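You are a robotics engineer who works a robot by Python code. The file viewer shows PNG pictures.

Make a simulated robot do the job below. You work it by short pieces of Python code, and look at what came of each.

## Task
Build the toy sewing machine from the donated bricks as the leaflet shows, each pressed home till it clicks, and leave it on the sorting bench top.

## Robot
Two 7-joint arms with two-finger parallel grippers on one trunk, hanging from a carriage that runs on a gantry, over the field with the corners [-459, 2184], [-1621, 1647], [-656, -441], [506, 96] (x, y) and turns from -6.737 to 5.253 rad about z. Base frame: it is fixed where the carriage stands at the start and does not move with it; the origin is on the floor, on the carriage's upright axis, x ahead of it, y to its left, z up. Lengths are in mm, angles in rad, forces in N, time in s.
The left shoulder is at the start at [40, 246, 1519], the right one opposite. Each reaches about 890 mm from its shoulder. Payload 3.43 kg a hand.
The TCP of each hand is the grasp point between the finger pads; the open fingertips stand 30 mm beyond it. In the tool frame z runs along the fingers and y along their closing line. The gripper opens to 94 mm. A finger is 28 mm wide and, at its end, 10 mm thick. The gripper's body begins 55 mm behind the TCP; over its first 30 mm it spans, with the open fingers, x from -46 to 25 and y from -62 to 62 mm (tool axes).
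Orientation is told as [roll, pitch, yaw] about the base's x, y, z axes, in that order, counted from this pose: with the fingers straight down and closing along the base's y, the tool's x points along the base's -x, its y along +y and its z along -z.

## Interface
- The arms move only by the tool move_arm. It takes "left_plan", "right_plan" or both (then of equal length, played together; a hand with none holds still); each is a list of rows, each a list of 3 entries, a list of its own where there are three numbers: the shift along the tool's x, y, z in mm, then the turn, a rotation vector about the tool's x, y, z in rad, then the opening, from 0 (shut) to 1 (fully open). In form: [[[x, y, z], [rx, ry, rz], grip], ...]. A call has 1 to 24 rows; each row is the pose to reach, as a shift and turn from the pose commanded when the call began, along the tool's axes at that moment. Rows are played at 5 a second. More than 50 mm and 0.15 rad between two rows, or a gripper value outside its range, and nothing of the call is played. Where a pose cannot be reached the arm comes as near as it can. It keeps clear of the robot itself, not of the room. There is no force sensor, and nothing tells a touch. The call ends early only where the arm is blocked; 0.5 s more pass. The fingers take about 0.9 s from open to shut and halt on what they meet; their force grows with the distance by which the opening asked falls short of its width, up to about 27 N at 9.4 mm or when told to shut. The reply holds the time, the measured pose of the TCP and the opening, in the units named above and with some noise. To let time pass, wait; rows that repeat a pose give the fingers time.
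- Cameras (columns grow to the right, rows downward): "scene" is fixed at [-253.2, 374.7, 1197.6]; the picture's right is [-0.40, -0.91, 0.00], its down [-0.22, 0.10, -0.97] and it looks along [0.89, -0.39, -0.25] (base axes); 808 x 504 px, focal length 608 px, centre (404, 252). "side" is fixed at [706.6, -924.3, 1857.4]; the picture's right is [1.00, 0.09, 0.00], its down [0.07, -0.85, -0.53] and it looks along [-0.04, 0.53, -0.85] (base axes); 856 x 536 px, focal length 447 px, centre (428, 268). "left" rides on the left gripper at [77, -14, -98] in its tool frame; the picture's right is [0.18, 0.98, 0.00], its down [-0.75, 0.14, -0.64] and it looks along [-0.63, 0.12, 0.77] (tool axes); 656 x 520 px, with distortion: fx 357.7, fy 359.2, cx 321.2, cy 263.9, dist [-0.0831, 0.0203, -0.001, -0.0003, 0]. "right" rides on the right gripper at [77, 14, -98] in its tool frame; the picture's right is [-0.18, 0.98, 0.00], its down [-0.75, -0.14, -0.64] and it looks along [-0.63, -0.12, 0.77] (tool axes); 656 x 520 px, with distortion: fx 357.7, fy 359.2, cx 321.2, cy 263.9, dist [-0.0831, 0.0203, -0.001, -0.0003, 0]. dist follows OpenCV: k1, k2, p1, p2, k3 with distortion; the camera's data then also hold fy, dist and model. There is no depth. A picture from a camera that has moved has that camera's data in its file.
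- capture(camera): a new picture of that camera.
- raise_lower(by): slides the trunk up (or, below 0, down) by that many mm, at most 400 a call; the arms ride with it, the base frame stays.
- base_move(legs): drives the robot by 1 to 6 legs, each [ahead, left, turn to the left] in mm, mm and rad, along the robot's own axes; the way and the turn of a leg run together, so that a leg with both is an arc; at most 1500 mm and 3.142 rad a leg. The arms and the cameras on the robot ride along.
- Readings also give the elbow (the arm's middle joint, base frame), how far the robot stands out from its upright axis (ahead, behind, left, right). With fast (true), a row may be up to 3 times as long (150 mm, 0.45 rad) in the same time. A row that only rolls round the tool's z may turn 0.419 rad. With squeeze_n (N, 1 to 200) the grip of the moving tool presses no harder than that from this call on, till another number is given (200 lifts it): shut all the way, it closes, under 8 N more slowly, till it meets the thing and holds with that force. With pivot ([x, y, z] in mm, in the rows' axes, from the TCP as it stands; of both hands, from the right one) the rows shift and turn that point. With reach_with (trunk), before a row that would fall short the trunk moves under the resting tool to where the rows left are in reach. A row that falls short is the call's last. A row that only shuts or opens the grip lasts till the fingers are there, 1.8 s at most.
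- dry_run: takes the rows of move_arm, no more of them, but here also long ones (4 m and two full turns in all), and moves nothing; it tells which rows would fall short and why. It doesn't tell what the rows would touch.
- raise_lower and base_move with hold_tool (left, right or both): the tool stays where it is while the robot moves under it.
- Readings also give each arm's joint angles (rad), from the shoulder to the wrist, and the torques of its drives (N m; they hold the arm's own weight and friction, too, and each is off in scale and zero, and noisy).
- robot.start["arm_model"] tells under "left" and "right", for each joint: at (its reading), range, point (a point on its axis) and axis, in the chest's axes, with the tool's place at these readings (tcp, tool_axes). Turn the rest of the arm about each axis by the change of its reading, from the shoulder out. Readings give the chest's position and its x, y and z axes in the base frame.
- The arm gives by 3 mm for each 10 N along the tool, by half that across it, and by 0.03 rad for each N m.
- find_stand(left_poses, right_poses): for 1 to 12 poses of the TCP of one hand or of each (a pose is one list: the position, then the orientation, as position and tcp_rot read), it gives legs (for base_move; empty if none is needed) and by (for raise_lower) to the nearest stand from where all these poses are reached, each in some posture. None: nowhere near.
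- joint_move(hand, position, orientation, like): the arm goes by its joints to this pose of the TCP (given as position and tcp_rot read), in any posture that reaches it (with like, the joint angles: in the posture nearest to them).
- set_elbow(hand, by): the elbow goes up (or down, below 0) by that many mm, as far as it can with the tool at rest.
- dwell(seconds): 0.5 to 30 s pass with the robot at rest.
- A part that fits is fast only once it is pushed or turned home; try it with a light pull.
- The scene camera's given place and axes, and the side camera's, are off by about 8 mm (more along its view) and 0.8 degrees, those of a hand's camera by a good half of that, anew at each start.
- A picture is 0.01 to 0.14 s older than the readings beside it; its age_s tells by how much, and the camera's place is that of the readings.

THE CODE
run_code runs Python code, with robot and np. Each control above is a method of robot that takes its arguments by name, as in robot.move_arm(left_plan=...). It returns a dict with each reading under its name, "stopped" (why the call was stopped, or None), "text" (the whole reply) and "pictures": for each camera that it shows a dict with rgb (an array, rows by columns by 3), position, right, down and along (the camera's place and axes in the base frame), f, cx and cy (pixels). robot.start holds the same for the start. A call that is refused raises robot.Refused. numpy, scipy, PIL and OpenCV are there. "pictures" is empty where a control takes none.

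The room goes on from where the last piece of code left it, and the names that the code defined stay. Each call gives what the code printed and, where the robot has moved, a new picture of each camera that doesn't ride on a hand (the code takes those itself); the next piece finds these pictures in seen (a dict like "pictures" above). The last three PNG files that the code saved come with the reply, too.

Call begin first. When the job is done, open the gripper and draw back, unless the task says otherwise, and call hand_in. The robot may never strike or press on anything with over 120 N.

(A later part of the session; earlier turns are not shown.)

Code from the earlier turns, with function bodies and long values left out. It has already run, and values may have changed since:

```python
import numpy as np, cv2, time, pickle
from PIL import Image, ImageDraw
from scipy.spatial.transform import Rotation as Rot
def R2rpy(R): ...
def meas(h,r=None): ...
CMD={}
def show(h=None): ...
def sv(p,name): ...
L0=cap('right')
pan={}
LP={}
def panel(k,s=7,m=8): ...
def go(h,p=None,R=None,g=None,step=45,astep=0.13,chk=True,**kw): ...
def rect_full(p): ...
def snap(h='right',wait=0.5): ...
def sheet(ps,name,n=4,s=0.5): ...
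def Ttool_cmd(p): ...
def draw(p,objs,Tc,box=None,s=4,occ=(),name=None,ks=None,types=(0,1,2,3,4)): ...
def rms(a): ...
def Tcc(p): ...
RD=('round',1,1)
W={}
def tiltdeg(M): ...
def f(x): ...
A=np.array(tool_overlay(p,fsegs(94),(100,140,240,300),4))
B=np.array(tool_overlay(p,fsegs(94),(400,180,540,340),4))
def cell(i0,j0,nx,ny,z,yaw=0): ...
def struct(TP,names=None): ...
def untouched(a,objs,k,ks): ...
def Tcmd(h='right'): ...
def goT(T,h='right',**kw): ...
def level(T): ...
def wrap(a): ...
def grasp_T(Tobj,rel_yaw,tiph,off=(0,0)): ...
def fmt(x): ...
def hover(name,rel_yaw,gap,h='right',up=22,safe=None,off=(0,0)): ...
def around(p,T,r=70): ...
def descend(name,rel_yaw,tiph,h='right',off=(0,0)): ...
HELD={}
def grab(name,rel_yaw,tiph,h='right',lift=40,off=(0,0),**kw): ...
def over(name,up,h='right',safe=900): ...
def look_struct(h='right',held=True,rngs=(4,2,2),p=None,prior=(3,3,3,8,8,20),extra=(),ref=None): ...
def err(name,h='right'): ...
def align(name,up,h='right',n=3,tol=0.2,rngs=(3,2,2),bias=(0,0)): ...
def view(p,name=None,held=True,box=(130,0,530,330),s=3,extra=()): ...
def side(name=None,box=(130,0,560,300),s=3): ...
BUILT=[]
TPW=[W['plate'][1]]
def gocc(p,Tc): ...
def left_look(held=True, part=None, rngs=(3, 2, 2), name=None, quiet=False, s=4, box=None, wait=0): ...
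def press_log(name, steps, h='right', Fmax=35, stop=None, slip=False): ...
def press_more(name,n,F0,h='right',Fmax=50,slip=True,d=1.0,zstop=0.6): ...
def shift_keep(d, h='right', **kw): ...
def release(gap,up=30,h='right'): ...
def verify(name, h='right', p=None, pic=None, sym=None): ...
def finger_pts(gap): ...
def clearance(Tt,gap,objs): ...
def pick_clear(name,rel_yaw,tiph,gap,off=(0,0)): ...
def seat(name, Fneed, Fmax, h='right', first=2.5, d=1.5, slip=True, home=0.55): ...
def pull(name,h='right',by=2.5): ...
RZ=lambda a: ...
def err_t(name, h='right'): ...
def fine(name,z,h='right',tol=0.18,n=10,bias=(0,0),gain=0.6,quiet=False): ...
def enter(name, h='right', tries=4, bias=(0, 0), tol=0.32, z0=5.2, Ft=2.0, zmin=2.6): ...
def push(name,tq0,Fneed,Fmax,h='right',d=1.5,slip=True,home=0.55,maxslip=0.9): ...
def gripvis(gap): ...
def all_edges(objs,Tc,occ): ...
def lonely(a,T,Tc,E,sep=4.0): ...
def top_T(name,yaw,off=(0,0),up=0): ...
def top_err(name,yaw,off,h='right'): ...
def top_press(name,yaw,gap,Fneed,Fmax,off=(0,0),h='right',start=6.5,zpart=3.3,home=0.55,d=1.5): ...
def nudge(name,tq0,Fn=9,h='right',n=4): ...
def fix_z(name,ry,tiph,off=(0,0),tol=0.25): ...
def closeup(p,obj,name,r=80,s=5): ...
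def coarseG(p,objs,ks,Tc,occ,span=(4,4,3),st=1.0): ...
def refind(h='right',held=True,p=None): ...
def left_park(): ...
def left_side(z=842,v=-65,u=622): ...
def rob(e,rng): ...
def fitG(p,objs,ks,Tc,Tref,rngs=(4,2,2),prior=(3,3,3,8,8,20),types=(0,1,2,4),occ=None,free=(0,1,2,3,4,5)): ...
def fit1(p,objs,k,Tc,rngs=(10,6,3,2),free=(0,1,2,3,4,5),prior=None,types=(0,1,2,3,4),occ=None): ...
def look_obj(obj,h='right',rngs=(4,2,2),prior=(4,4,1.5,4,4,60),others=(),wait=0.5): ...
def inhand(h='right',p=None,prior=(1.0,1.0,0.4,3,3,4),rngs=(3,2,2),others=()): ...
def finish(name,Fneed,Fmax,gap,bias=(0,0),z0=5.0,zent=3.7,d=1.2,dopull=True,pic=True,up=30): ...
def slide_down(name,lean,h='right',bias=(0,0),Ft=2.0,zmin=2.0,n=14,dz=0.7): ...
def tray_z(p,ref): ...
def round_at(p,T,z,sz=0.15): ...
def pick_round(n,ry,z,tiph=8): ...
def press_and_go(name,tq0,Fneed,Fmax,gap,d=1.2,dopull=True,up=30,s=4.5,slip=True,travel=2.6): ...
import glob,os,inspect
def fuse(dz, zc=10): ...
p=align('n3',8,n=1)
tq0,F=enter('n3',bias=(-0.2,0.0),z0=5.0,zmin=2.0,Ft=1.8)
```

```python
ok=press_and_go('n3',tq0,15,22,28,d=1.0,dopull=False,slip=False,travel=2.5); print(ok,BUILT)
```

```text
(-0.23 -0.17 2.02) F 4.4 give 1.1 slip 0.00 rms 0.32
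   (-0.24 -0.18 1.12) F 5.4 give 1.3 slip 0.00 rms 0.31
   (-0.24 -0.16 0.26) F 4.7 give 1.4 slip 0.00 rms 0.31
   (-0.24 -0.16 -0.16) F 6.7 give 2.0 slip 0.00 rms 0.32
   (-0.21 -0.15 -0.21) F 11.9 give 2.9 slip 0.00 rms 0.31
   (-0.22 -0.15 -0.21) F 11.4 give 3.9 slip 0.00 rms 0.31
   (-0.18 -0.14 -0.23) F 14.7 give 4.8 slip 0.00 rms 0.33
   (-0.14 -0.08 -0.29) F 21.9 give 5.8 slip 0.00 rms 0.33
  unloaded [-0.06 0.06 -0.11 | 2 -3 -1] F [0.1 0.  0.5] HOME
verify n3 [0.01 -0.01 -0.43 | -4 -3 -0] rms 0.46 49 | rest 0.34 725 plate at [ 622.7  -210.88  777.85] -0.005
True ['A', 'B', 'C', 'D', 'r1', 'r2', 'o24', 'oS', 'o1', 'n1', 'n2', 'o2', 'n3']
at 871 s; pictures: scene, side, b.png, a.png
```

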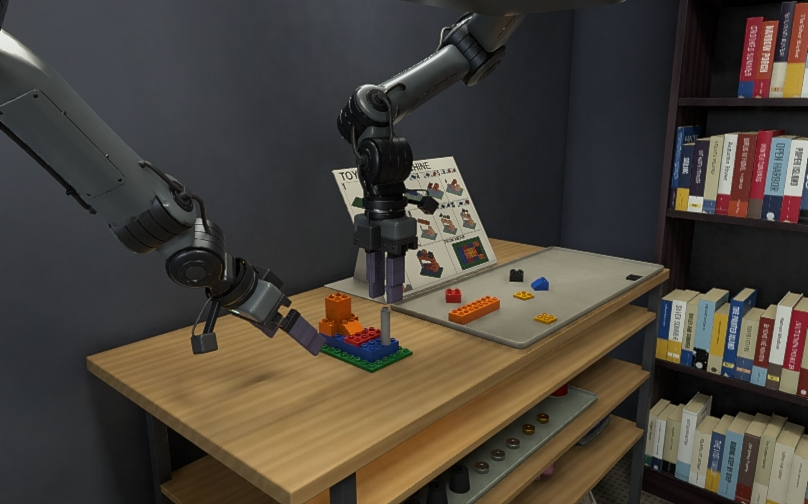

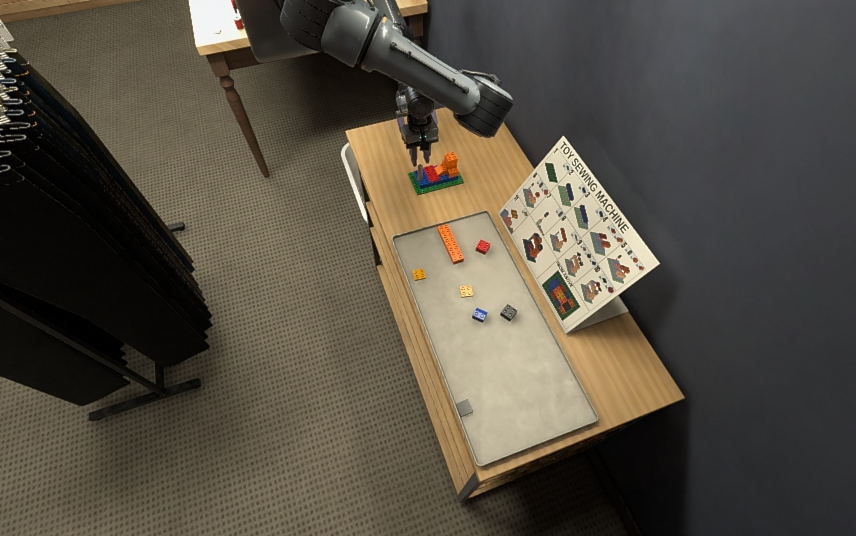

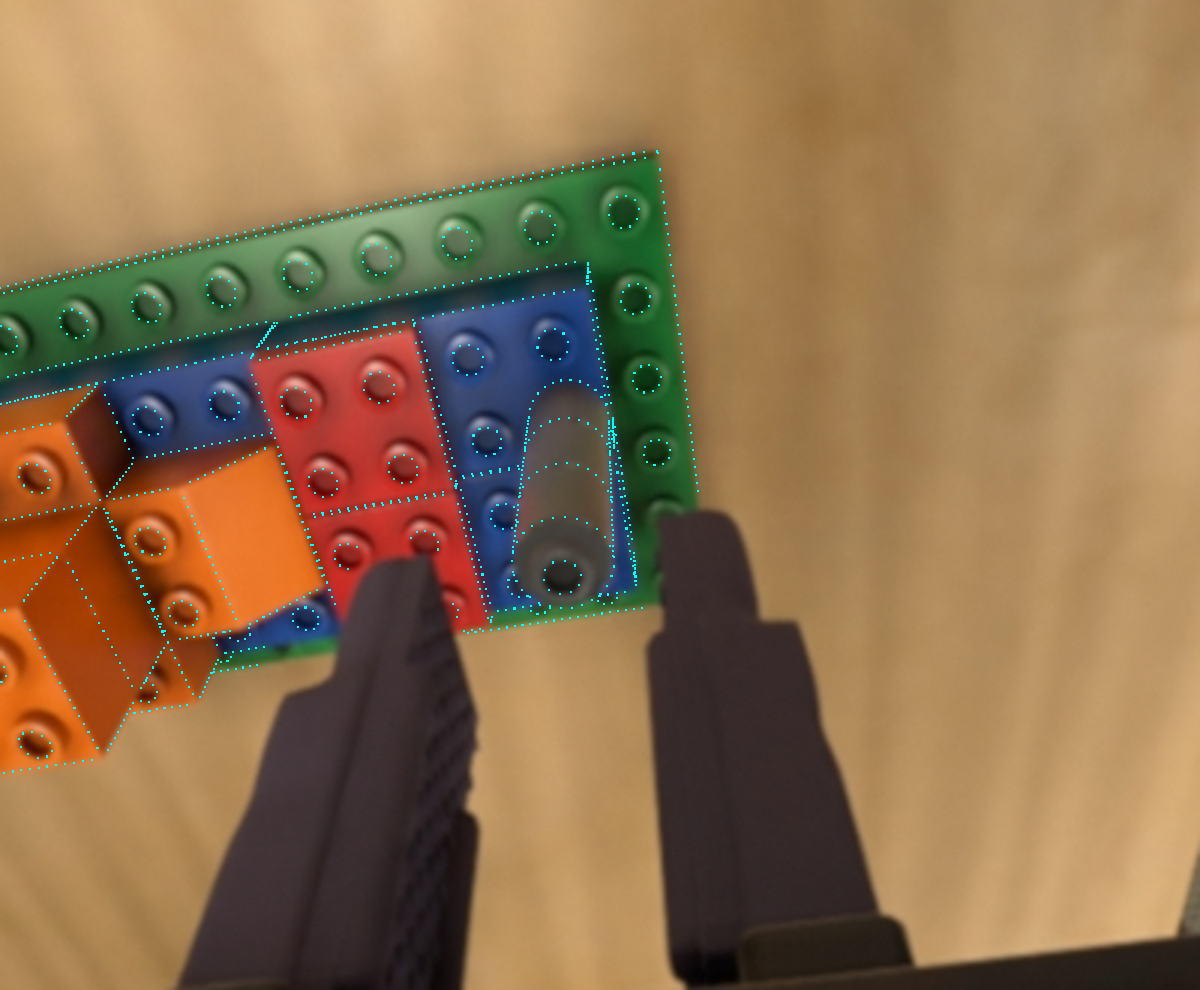

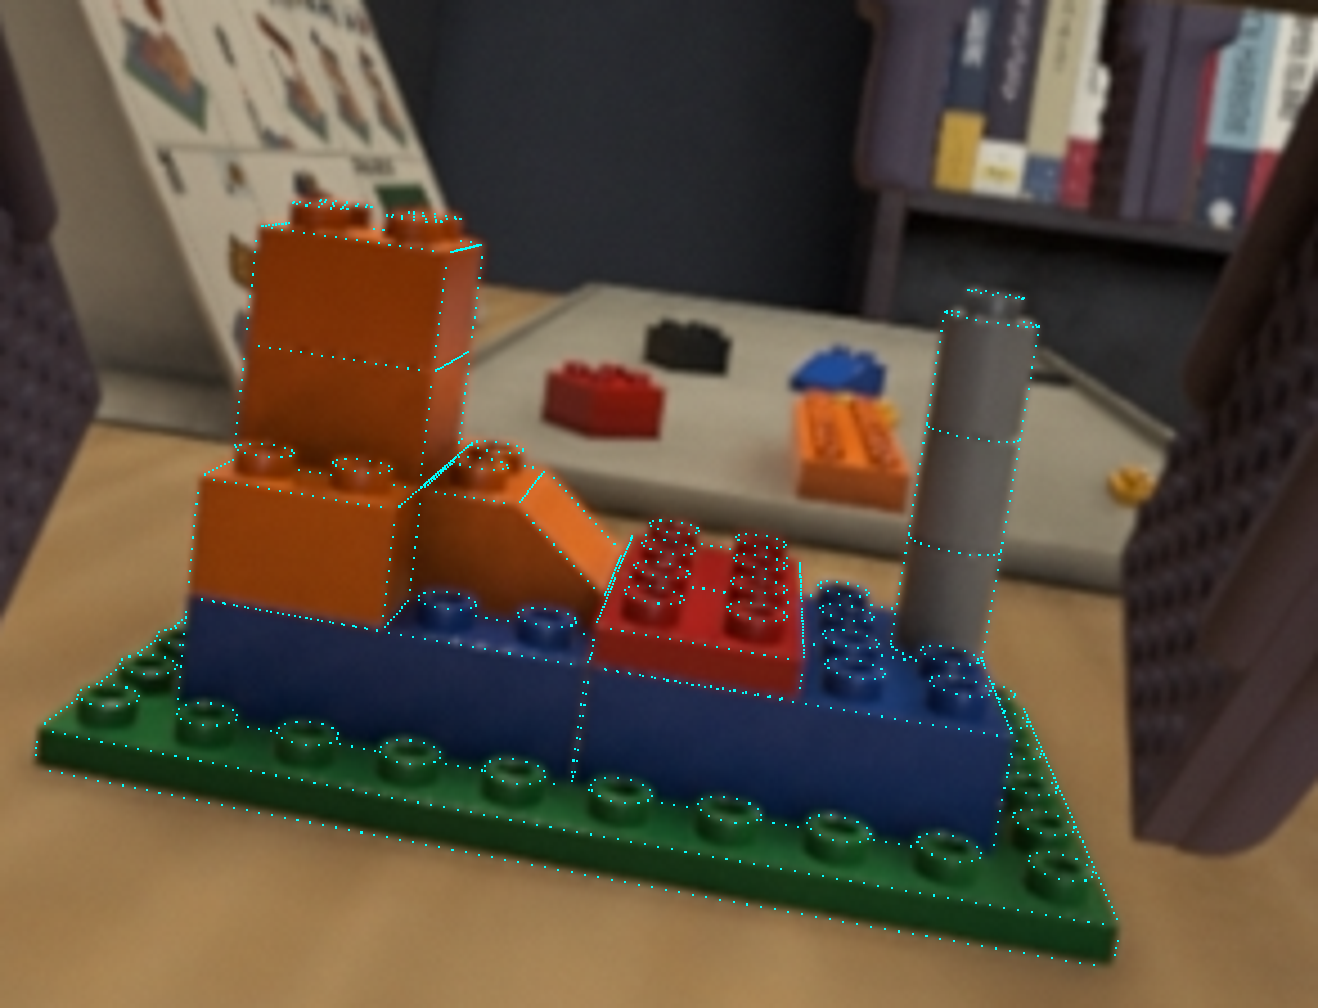

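```python
import time
for f in sorted(glob.glob('*.png'),key=os.path.getmtime): print(f,Image.open(f).size,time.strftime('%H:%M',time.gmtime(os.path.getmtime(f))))
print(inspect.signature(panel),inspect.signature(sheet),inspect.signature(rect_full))
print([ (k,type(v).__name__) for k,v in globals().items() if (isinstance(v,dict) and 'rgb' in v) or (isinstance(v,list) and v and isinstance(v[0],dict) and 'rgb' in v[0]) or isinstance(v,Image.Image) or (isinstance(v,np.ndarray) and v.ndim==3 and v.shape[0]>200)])
```

```text
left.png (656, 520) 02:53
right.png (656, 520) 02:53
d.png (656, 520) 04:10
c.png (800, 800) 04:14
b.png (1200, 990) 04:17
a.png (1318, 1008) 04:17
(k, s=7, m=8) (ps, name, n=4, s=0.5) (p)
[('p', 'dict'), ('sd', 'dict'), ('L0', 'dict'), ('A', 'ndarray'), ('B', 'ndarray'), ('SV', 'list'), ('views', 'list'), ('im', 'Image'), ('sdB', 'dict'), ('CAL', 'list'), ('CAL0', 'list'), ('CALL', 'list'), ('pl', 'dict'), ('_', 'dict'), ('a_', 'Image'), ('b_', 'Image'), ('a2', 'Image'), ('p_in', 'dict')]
at 871 s; pictures: none, as the robot has not moved
```

```python
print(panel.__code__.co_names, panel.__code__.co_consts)
try:
    x=panel(7); print(type(x), getattr(x,'shape',None), getattr(x,'size',None))
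except Exception as e: print('err',e)
sv(L0,'d.png'); print(A.shape,B.shape)
```

```text
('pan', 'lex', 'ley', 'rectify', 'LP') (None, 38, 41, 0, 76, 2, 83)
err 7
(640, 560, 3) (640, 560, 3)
at 871 s; pictures: d.png
```

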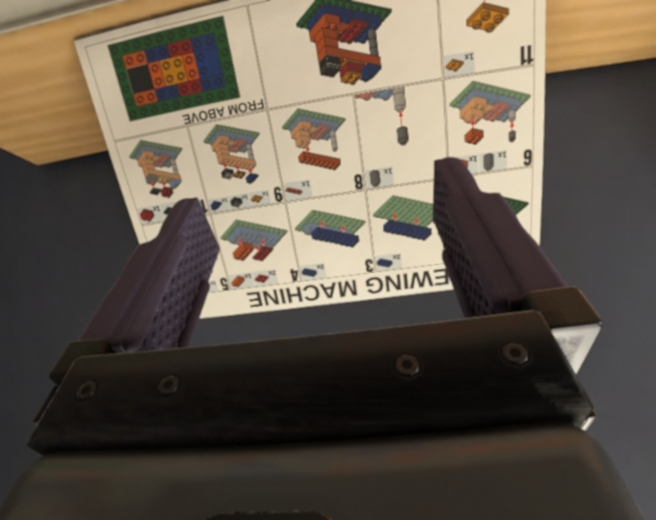

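```python
print(pan.keys(), LP.keys() if isinstance(LP,dict) else len(LP))
ks=[k for k in pan if k in LP]
ims={k:panel(k,s=6) for k in ks}
print({k:v.shape for k,v in ims.items()})
def mont(keys,name,n=3):
    hs=max(ims[k].shape[0] for k in keys); ws=max(ims[k].shape[1] for k in keys)
    im=Image.new('RGB',(ws*n,hs*((len(keys)+n-1)//n)))
    for i,k in enumerate(keys): im.paste(Image.fromarray(ims[k]),((i%n)*ws,(i//n)*hs))
    im.save(name)
mont(ks[-6:],'a.png'); mont(ks[:-6][-6:],'b.png')
```

```text
dict_keys([(0, 0), (1, 0), (2, 0), (0, 1), (1, 1), (2, 1), (0, 2), (1, 2), (2, 2), (0, 3), (1, 3), (2, 3), (0, 4), (1, 4), (2, 4)]) dict_keys([(0, 0), (0, 1), (0, 2), (0, 3), (0, 4), (1, 4), (1, 3), (1, 2), (1, 1), (1, 0), (2, 0), (2, 1), (2, 2), (2, 3), (2, 4)])
{(0, 0): (594, 552, 3), (1, 0): (594, 552, 3), (2, 0): (594, 552, 3), (0, 1): (594, 552, 3), (1, 1): (594, 552, 3), (2, 1): (594, 552, 3), (0, 2): (594, 552, 3), (1, 2): (594, 552, 3), (2, 2): (594, 552, 3), (0, 3): (594, 552, 3), (1, 3): (594, 552, 3), (2, 3): (594, 552, 3), (0, 4): (594, 552, 3), (1, 4): (594, 552, 3), (2, 4): (594, 552, 3)}
at 871 s; pictures: a.png, b.png
```

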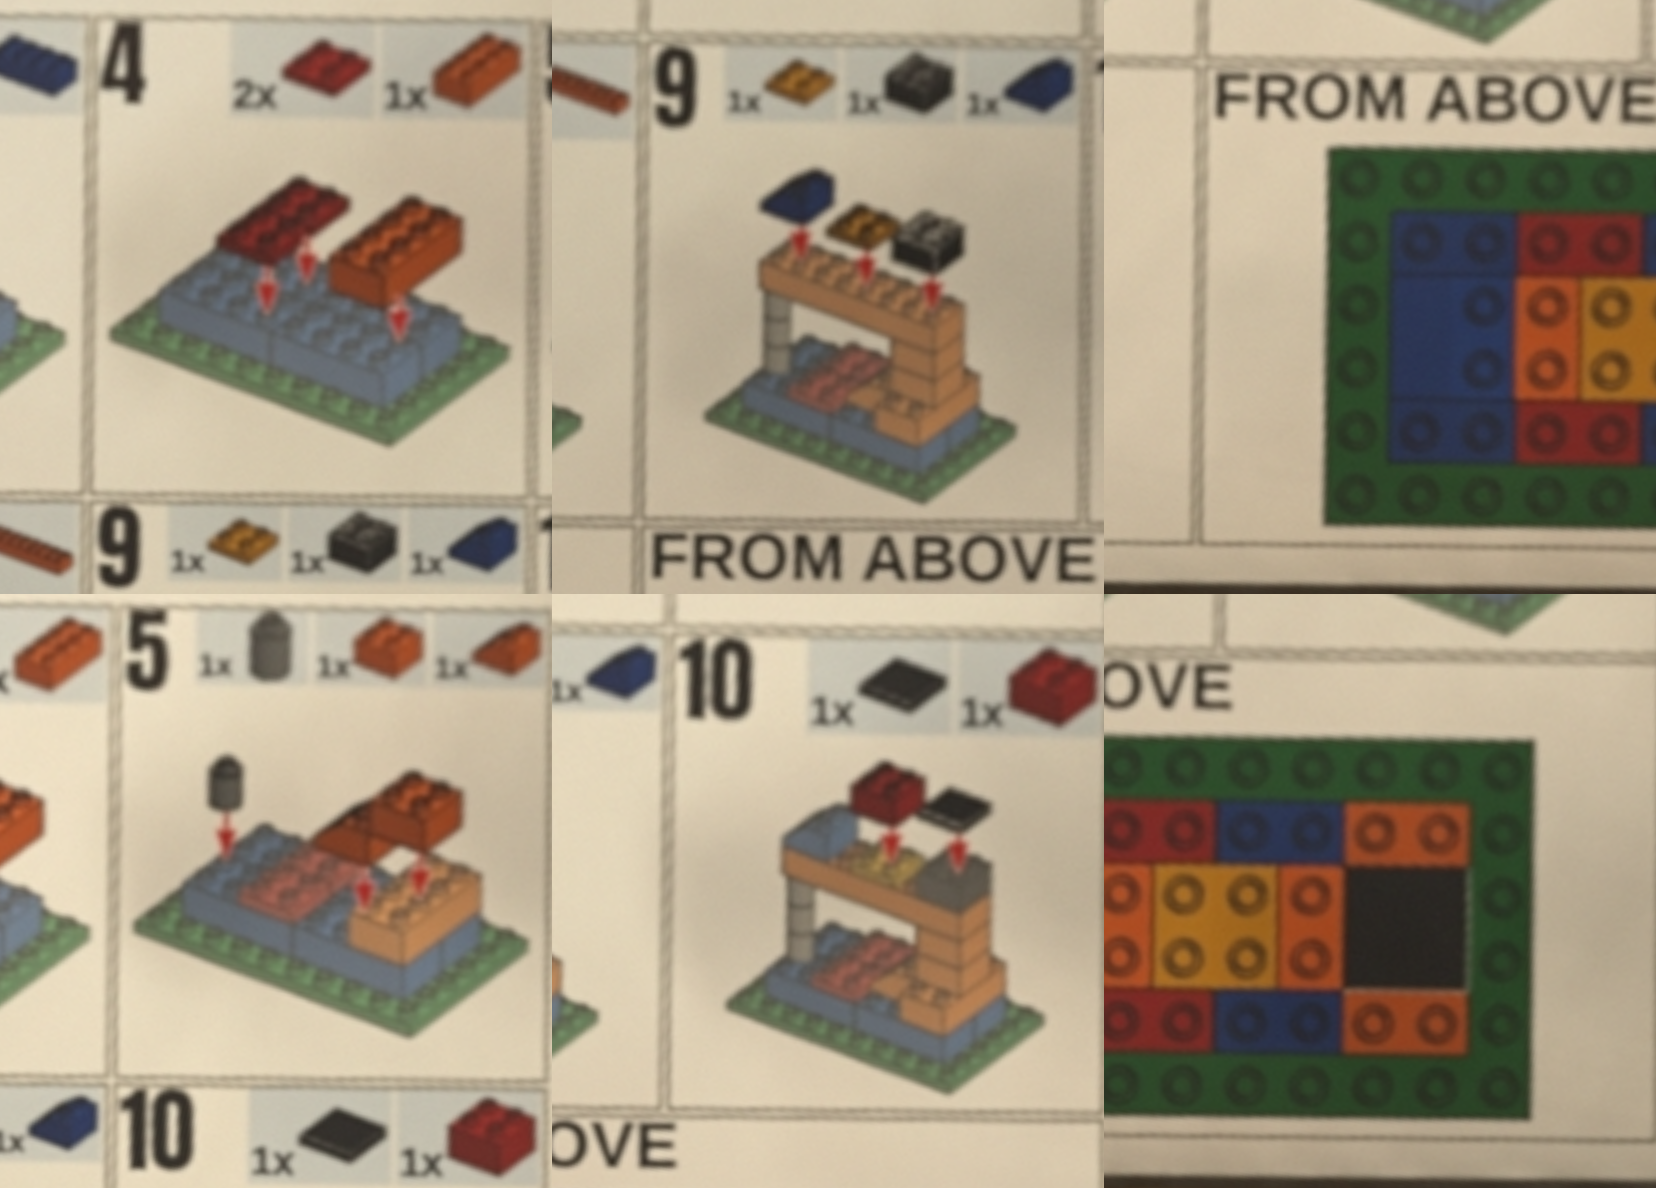

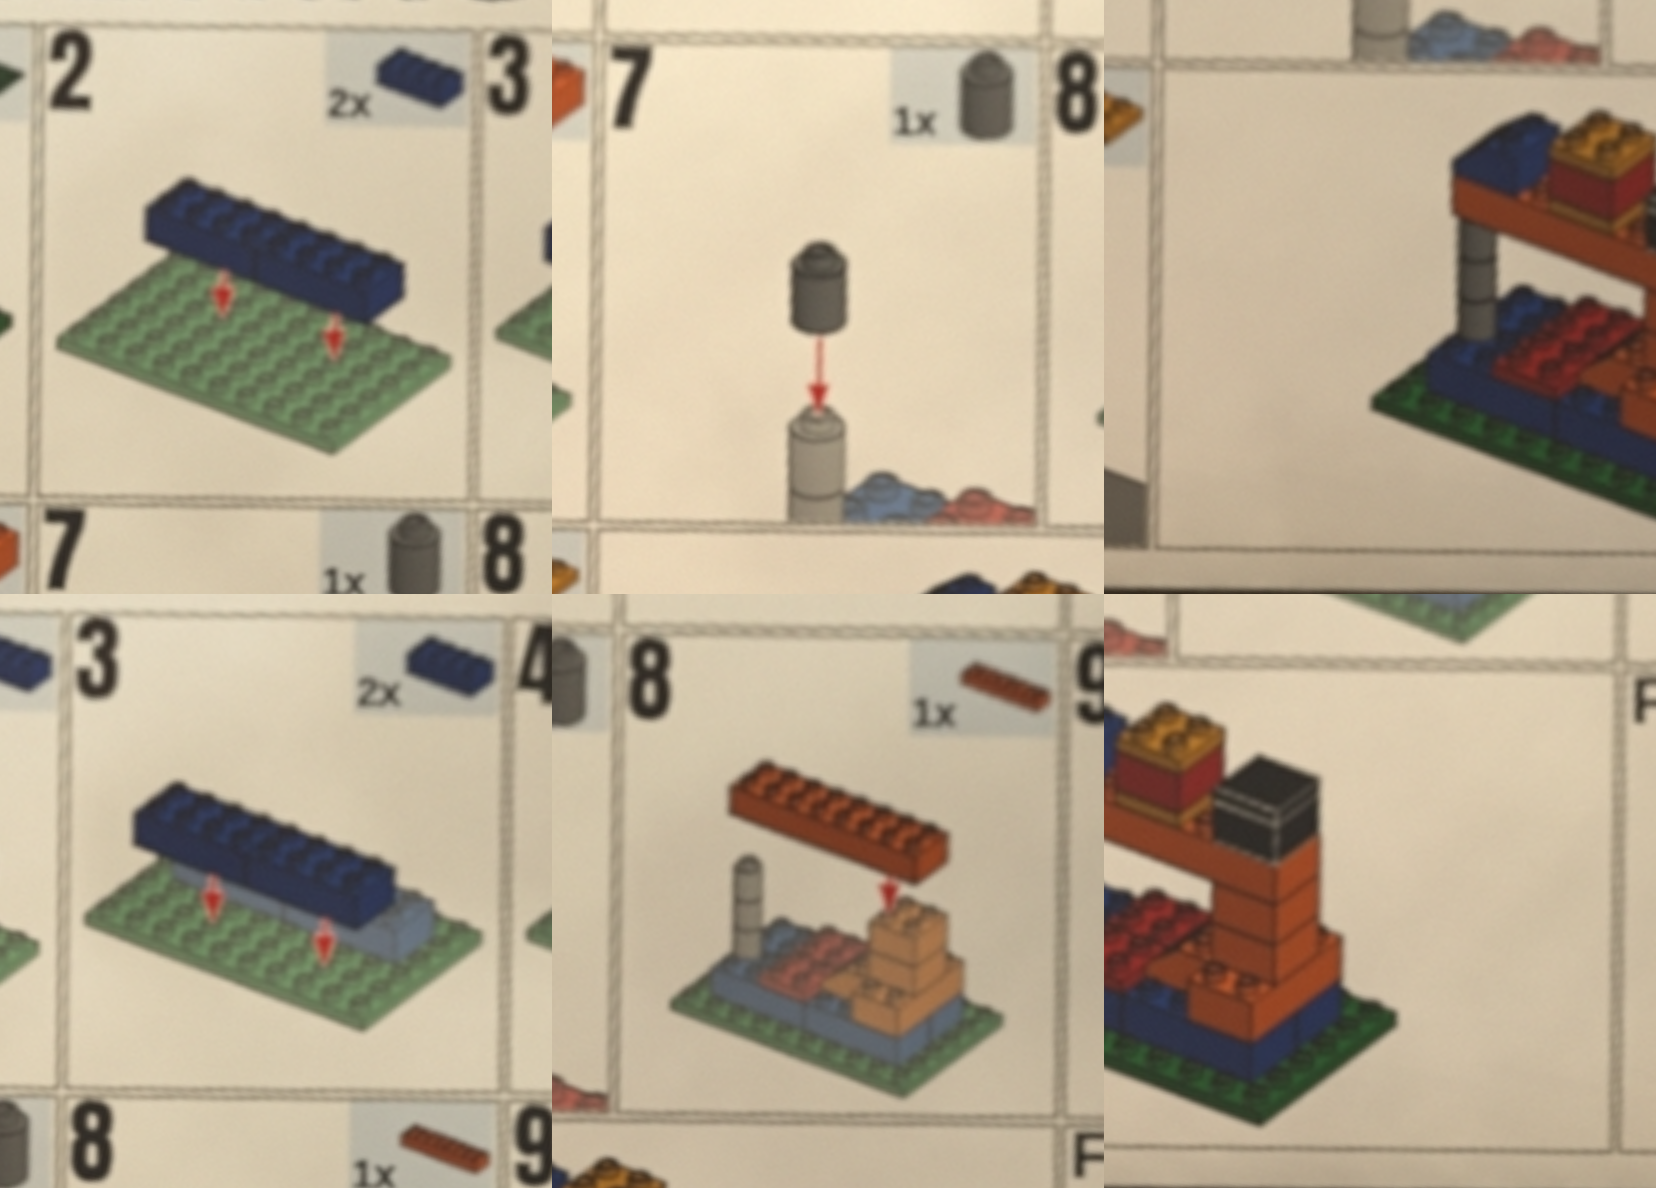

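```python
OFF=(-27,0)
print(pick_clear('or28',np.pi,8,46,off=OFF))
p=hover('or28',np.pi,46,safe=950,off=OFF)
draw(p,[W['or28']],Tcc(p),box=(180,0,480,330),s=3,occ=gocc(p,Tcc(p)),name='c.png',types=(0,1,2,4))
```

```text
(1.58, [(52.4, 'redB'), (89.8, 'yelA'), (148.1, 'yelB')])
hover or28 [ 571.45 -473.19  781.88] -1.566 moved [-1.09 0.53 -0.49 | -6 3 -2] rms 0.32 214
at 874 s; pictures: scene, side, c.png
```

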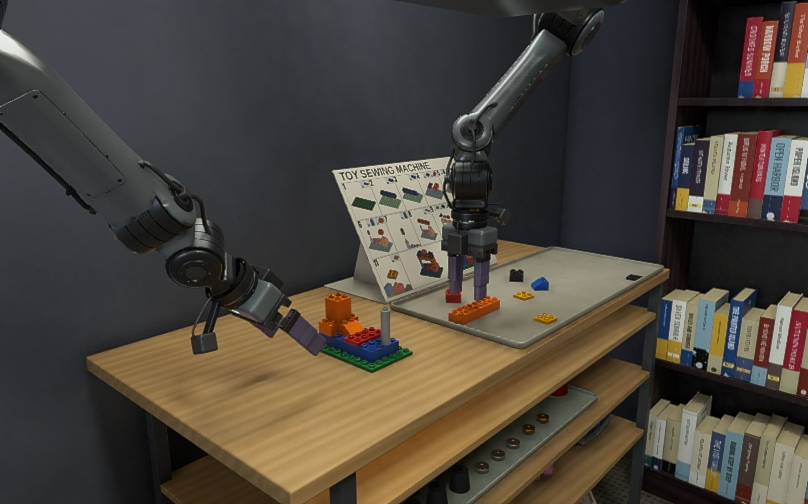

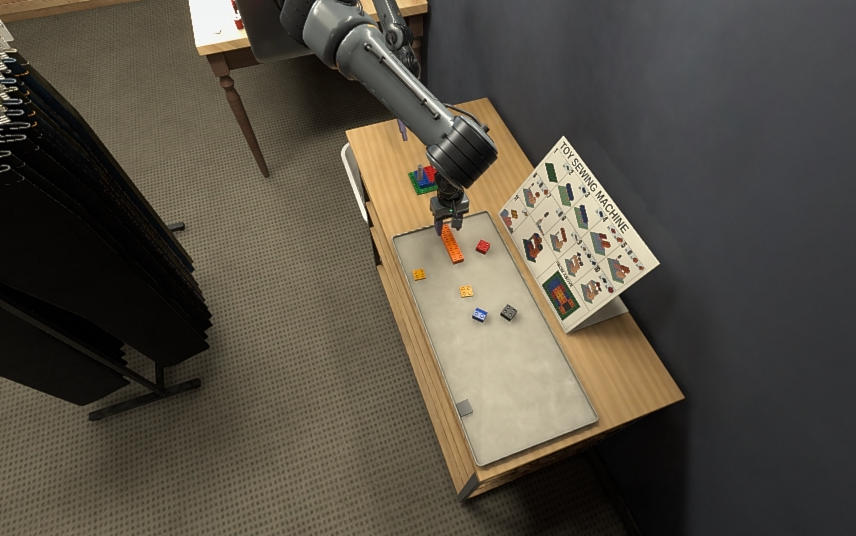

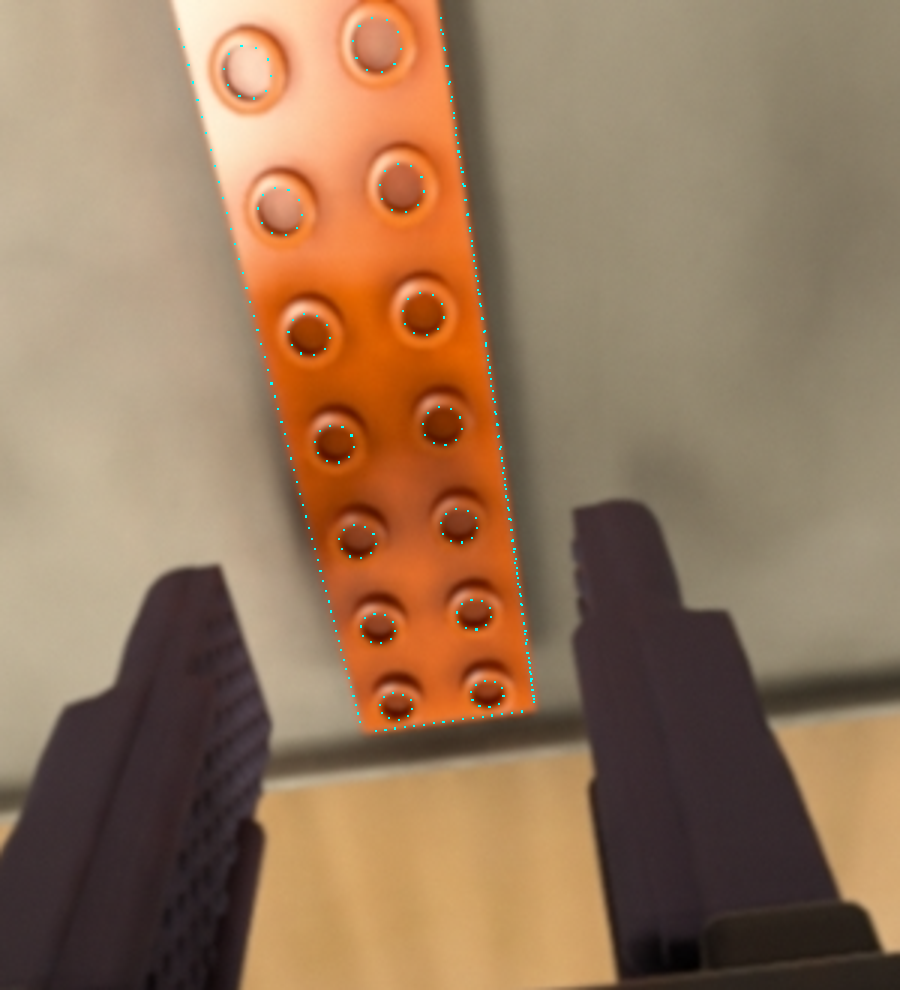

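```python
p=descend('or28',np.pi,7,off=OFF); fix_z('or28',np.pi,7,off=OFF)
p=grab('or28',np.pi,7,lift=50,off=OFF); W.pop('or28'); HELD['sym']=RZ(np.pi)
for i in range(2):
    p,M=inhand(prior=(1,1,0.6,4,10,6),rngs=(4,3,2)); HELD['M']=M; HELD['M0']=M
draw(p,[(HELD['kind'],Ttool_cmd(p)@HELD['M'])],Tcc(p),box=(180,0,480,330),s=3,occ=gocc(p,Tcc(p)),name='c.png',types=(0,1,2,4))
```

```text
at grasp: tool off by [0.03 -0.35 -0.40 | 0 0 -2] rms 0.39 212
 at grasp [0.05 -0.35 -0.40 | 0 0 -1] 0.38
 at grasp [0.00 -0.32 0.65 | 0 0 -1] 0.38
 at grasp [-0.63 0.27 -0.44 | 0 0 -1] 0.4
in hand vs ideal [0.66 0.07 -0.41 | 1 2 -1] rms 0.48 194 gap 30.7
in hand vs ideal [0.71 0.06 -0.36 | 1 3 -1] rms 0.48 192 gap 30.7
in hand vs ideal [0.73 0.04 -0.33 | 1 3 -1] rms 0.49 192 gap 30.7
at 885 s; pictures: scene, side, c.png
```

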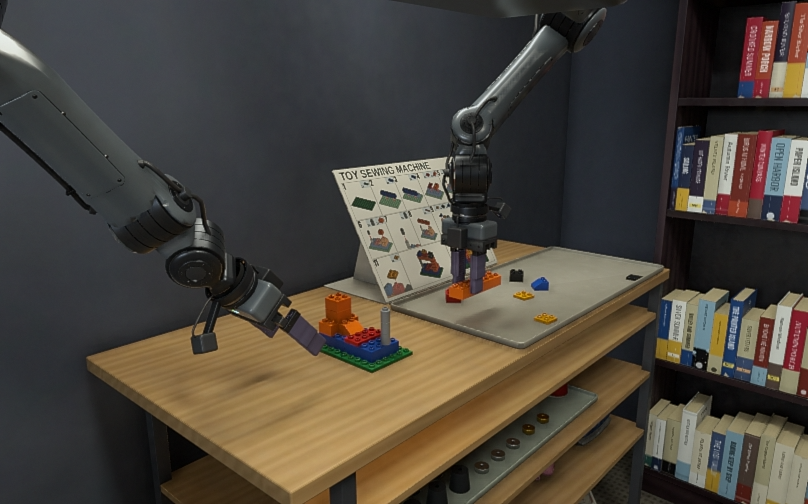

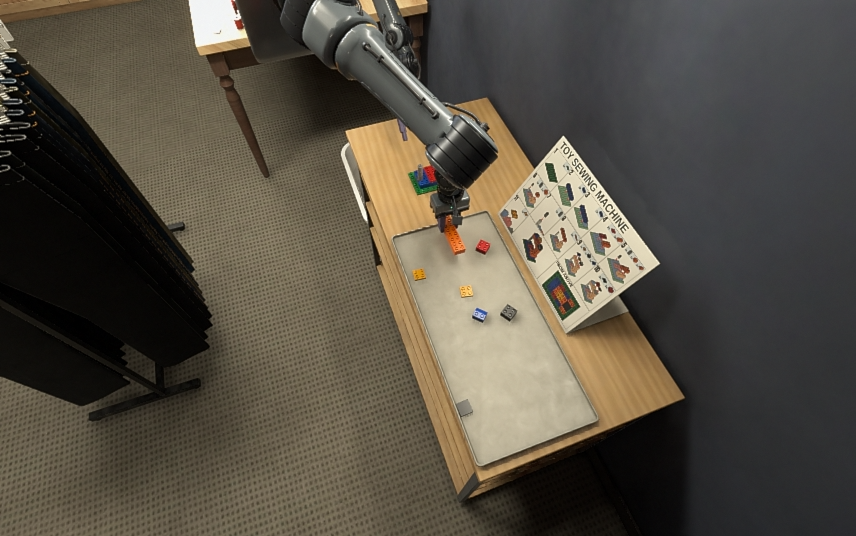

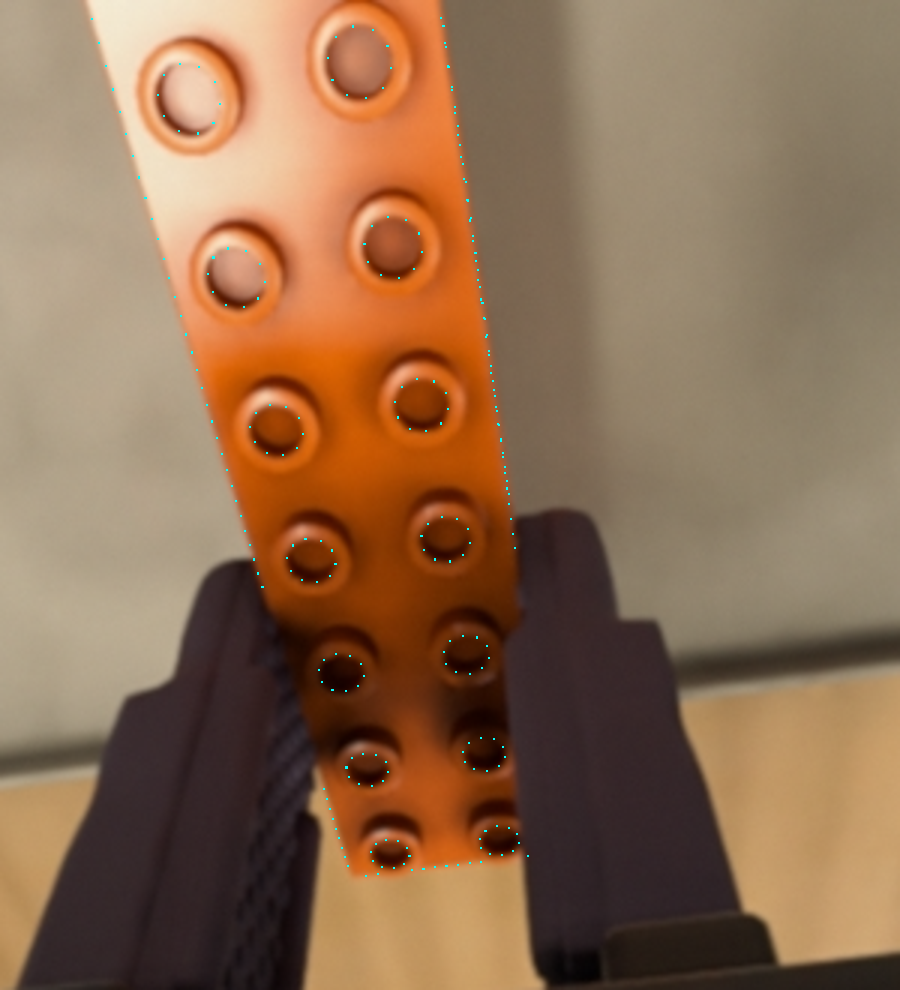

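```python
over('arm',18,safe=960); p=refind(); p=align('arm',9,n=2); view(p,'b.png'); pl,o=left_look(name='a.png',s=4.5,rngs=(4,3,2))
print(err_t('arm')); show('right')
```

```text
refind [ 1.  0. -1.] rms 0.24 229 [ 623.78 -210.57  776.5 ] -0.007
 align [-0.15 -0.49 19.87 | 9 -14 2] rms 0.24 226
 align [-0.90 -0.16 7.76 | -7 -2 3] rms 0.38 275
 align [0.09 0.46 9.10 | 3 5 -7] rms 0.36 256
 side view: part differs by [-0.08 -0.21 0.27 | 1 5 -0] rms 0.25 128 | struct rms 0.57 1312
[-0.26 -0.31  9.1 ]
right pos [ 651.55 -212.06  908.9 ] rpy [0.005, -0.004, -0.019] gap 30.7 cmd-meas [-1.83  0.54 -1.27] q [1.031, 0.447, -1.758, 1.682, -1.18, -0.527, 2.763]
at 893 s; pictures: scene, side, b.png, a.png
```

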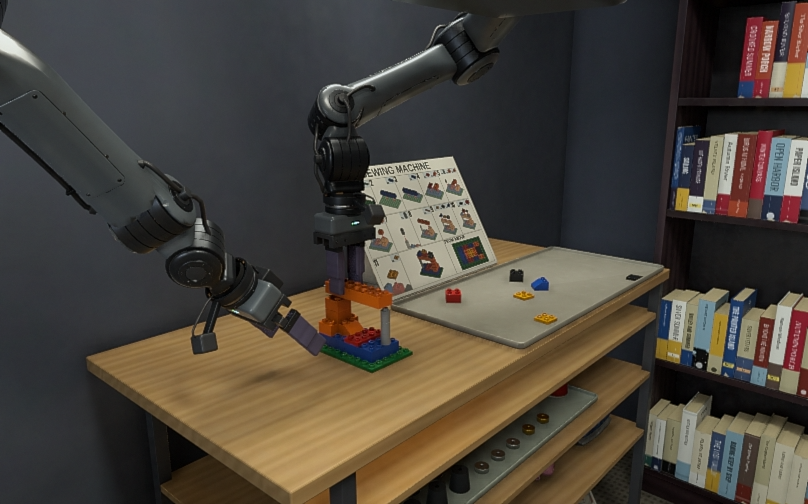

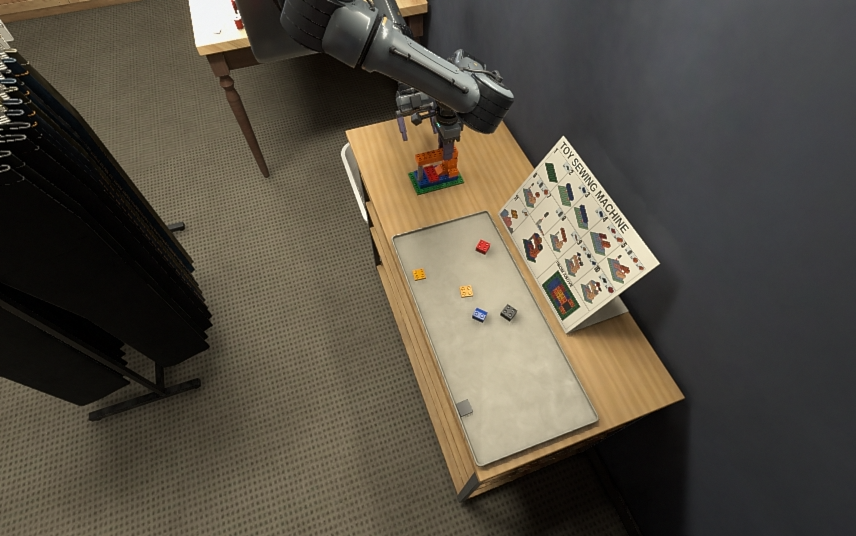

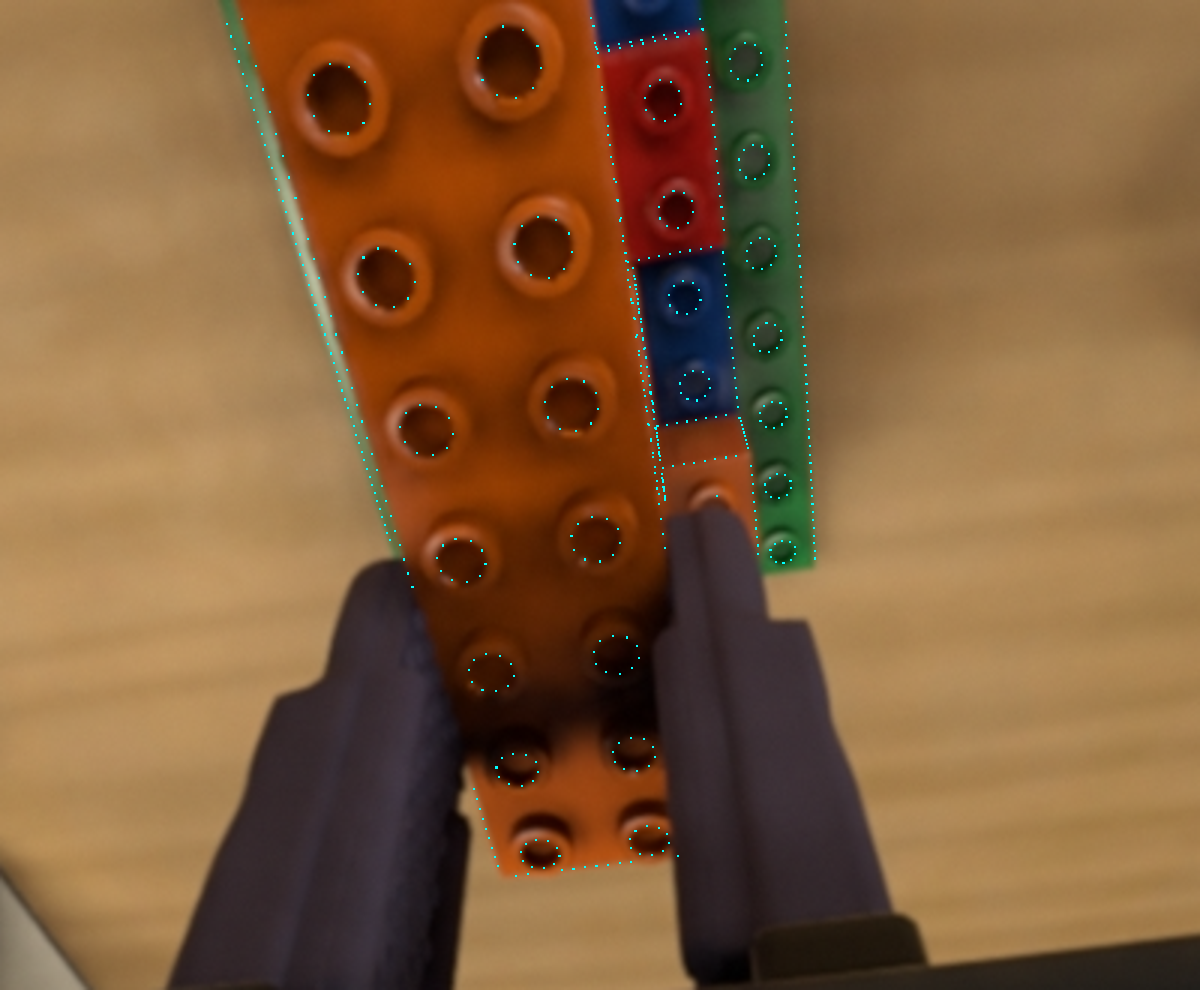

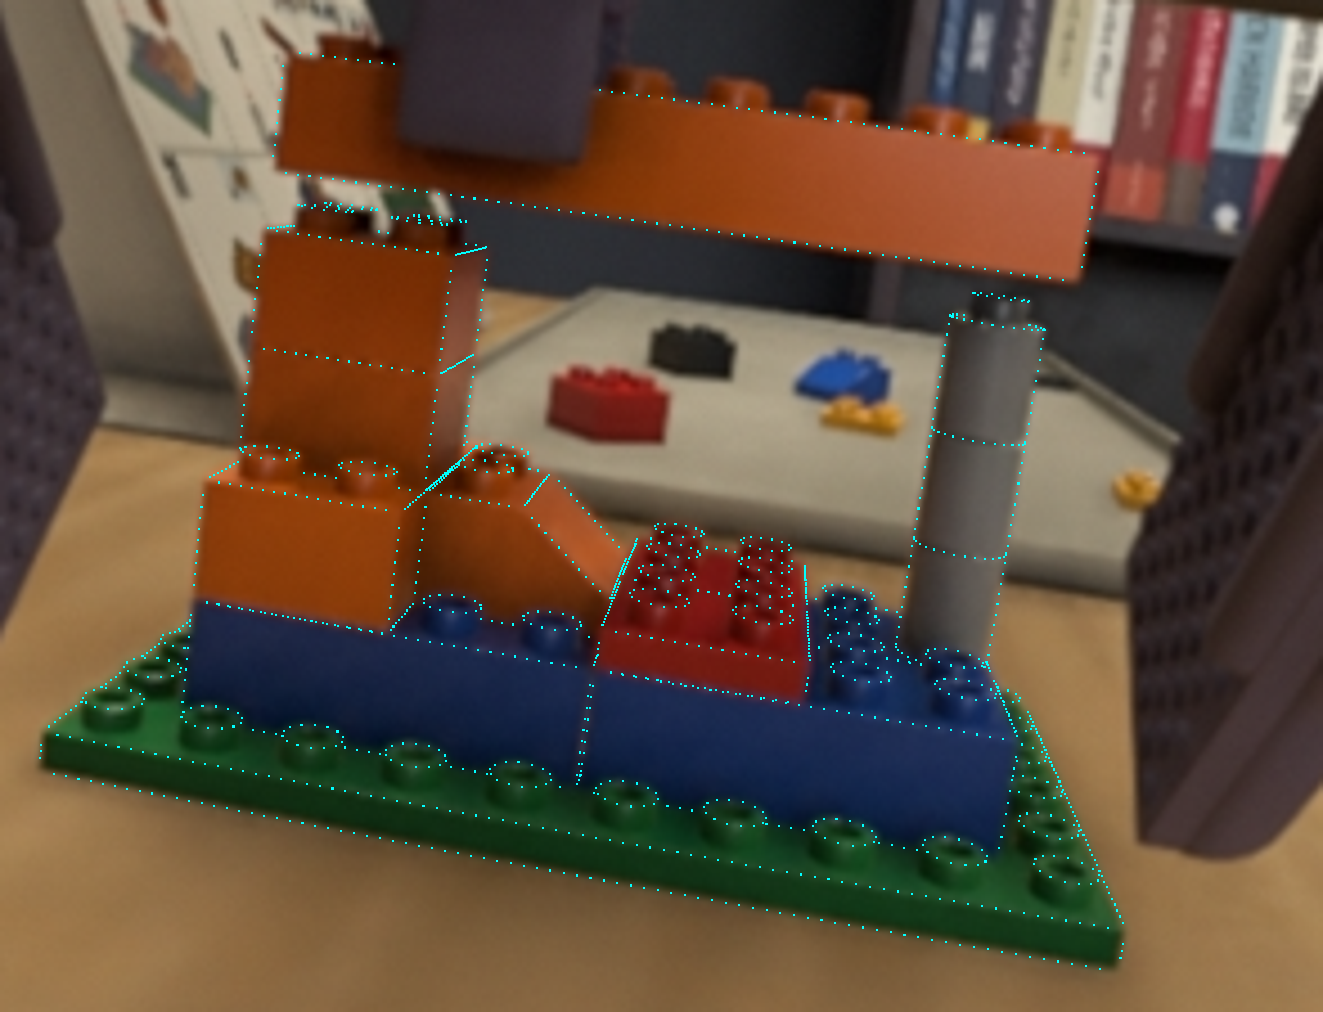

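```python
def tilt(T): return np.round(Rot.from_matrix(T[:3,:3]).as_rotvec()*1000,1)
print('cmd R',np.round(np.array(R2rpy(CMD['right'][1]))*1000,1),'plate',tilt(TPW[0]),TPW[0][:3,3])
P0=CMD['right'][0].copy(); go('right',P0+[0,0,6],step=5)
EST=[]
for dv in (-38,-30,-45,-38):
    go('right',P0+[0,dv,6],step=15); p=snap(wait=0.8)
    for k in range(2): p,a=look_struct(p=p,rngs=(4,3,2,2))
    print(dv,'plate',tilt(TPW[0]),TPW[0][:3,3],rms(a),len(a['w']),'meas rpy',np.round(np.array(R2rpy(meas('right')[1]))*1000,1)); EST.append(TPW[0].copy())
view(p,'b.png',box=(130,0,600,330),s=2.5)
```

```text
cmd R [ 1.7 -7.4 -9. ] plate [ 3.4 -5.9 -2.6] [ 622.92 -210.47  777.1 ]
-38 plate [-0.7  6.1  0.5] [ 622.13 -210.97  778.39] 0.49 394 meas rpy [  5.  -4. -17.]
-30 plate [-0.8  3.8 -0.4] [ 622.66 -210.43  778.58] 0.47 373 meas rpy [  5.  -2. -17.]
-45 plate [-0.5  7.7  1. ] [ 622.45 -211.12  778.3 ] 0.53 437 meas rpy [  5.  -3. -15.]
-38 plate [-0.5 11.4  1.9] [ 622.79 -210.48  778.37] 0.47 402 meas rpy [  5.  -1. -17.]
at 900 s; pictures: scene, side, b.png
```

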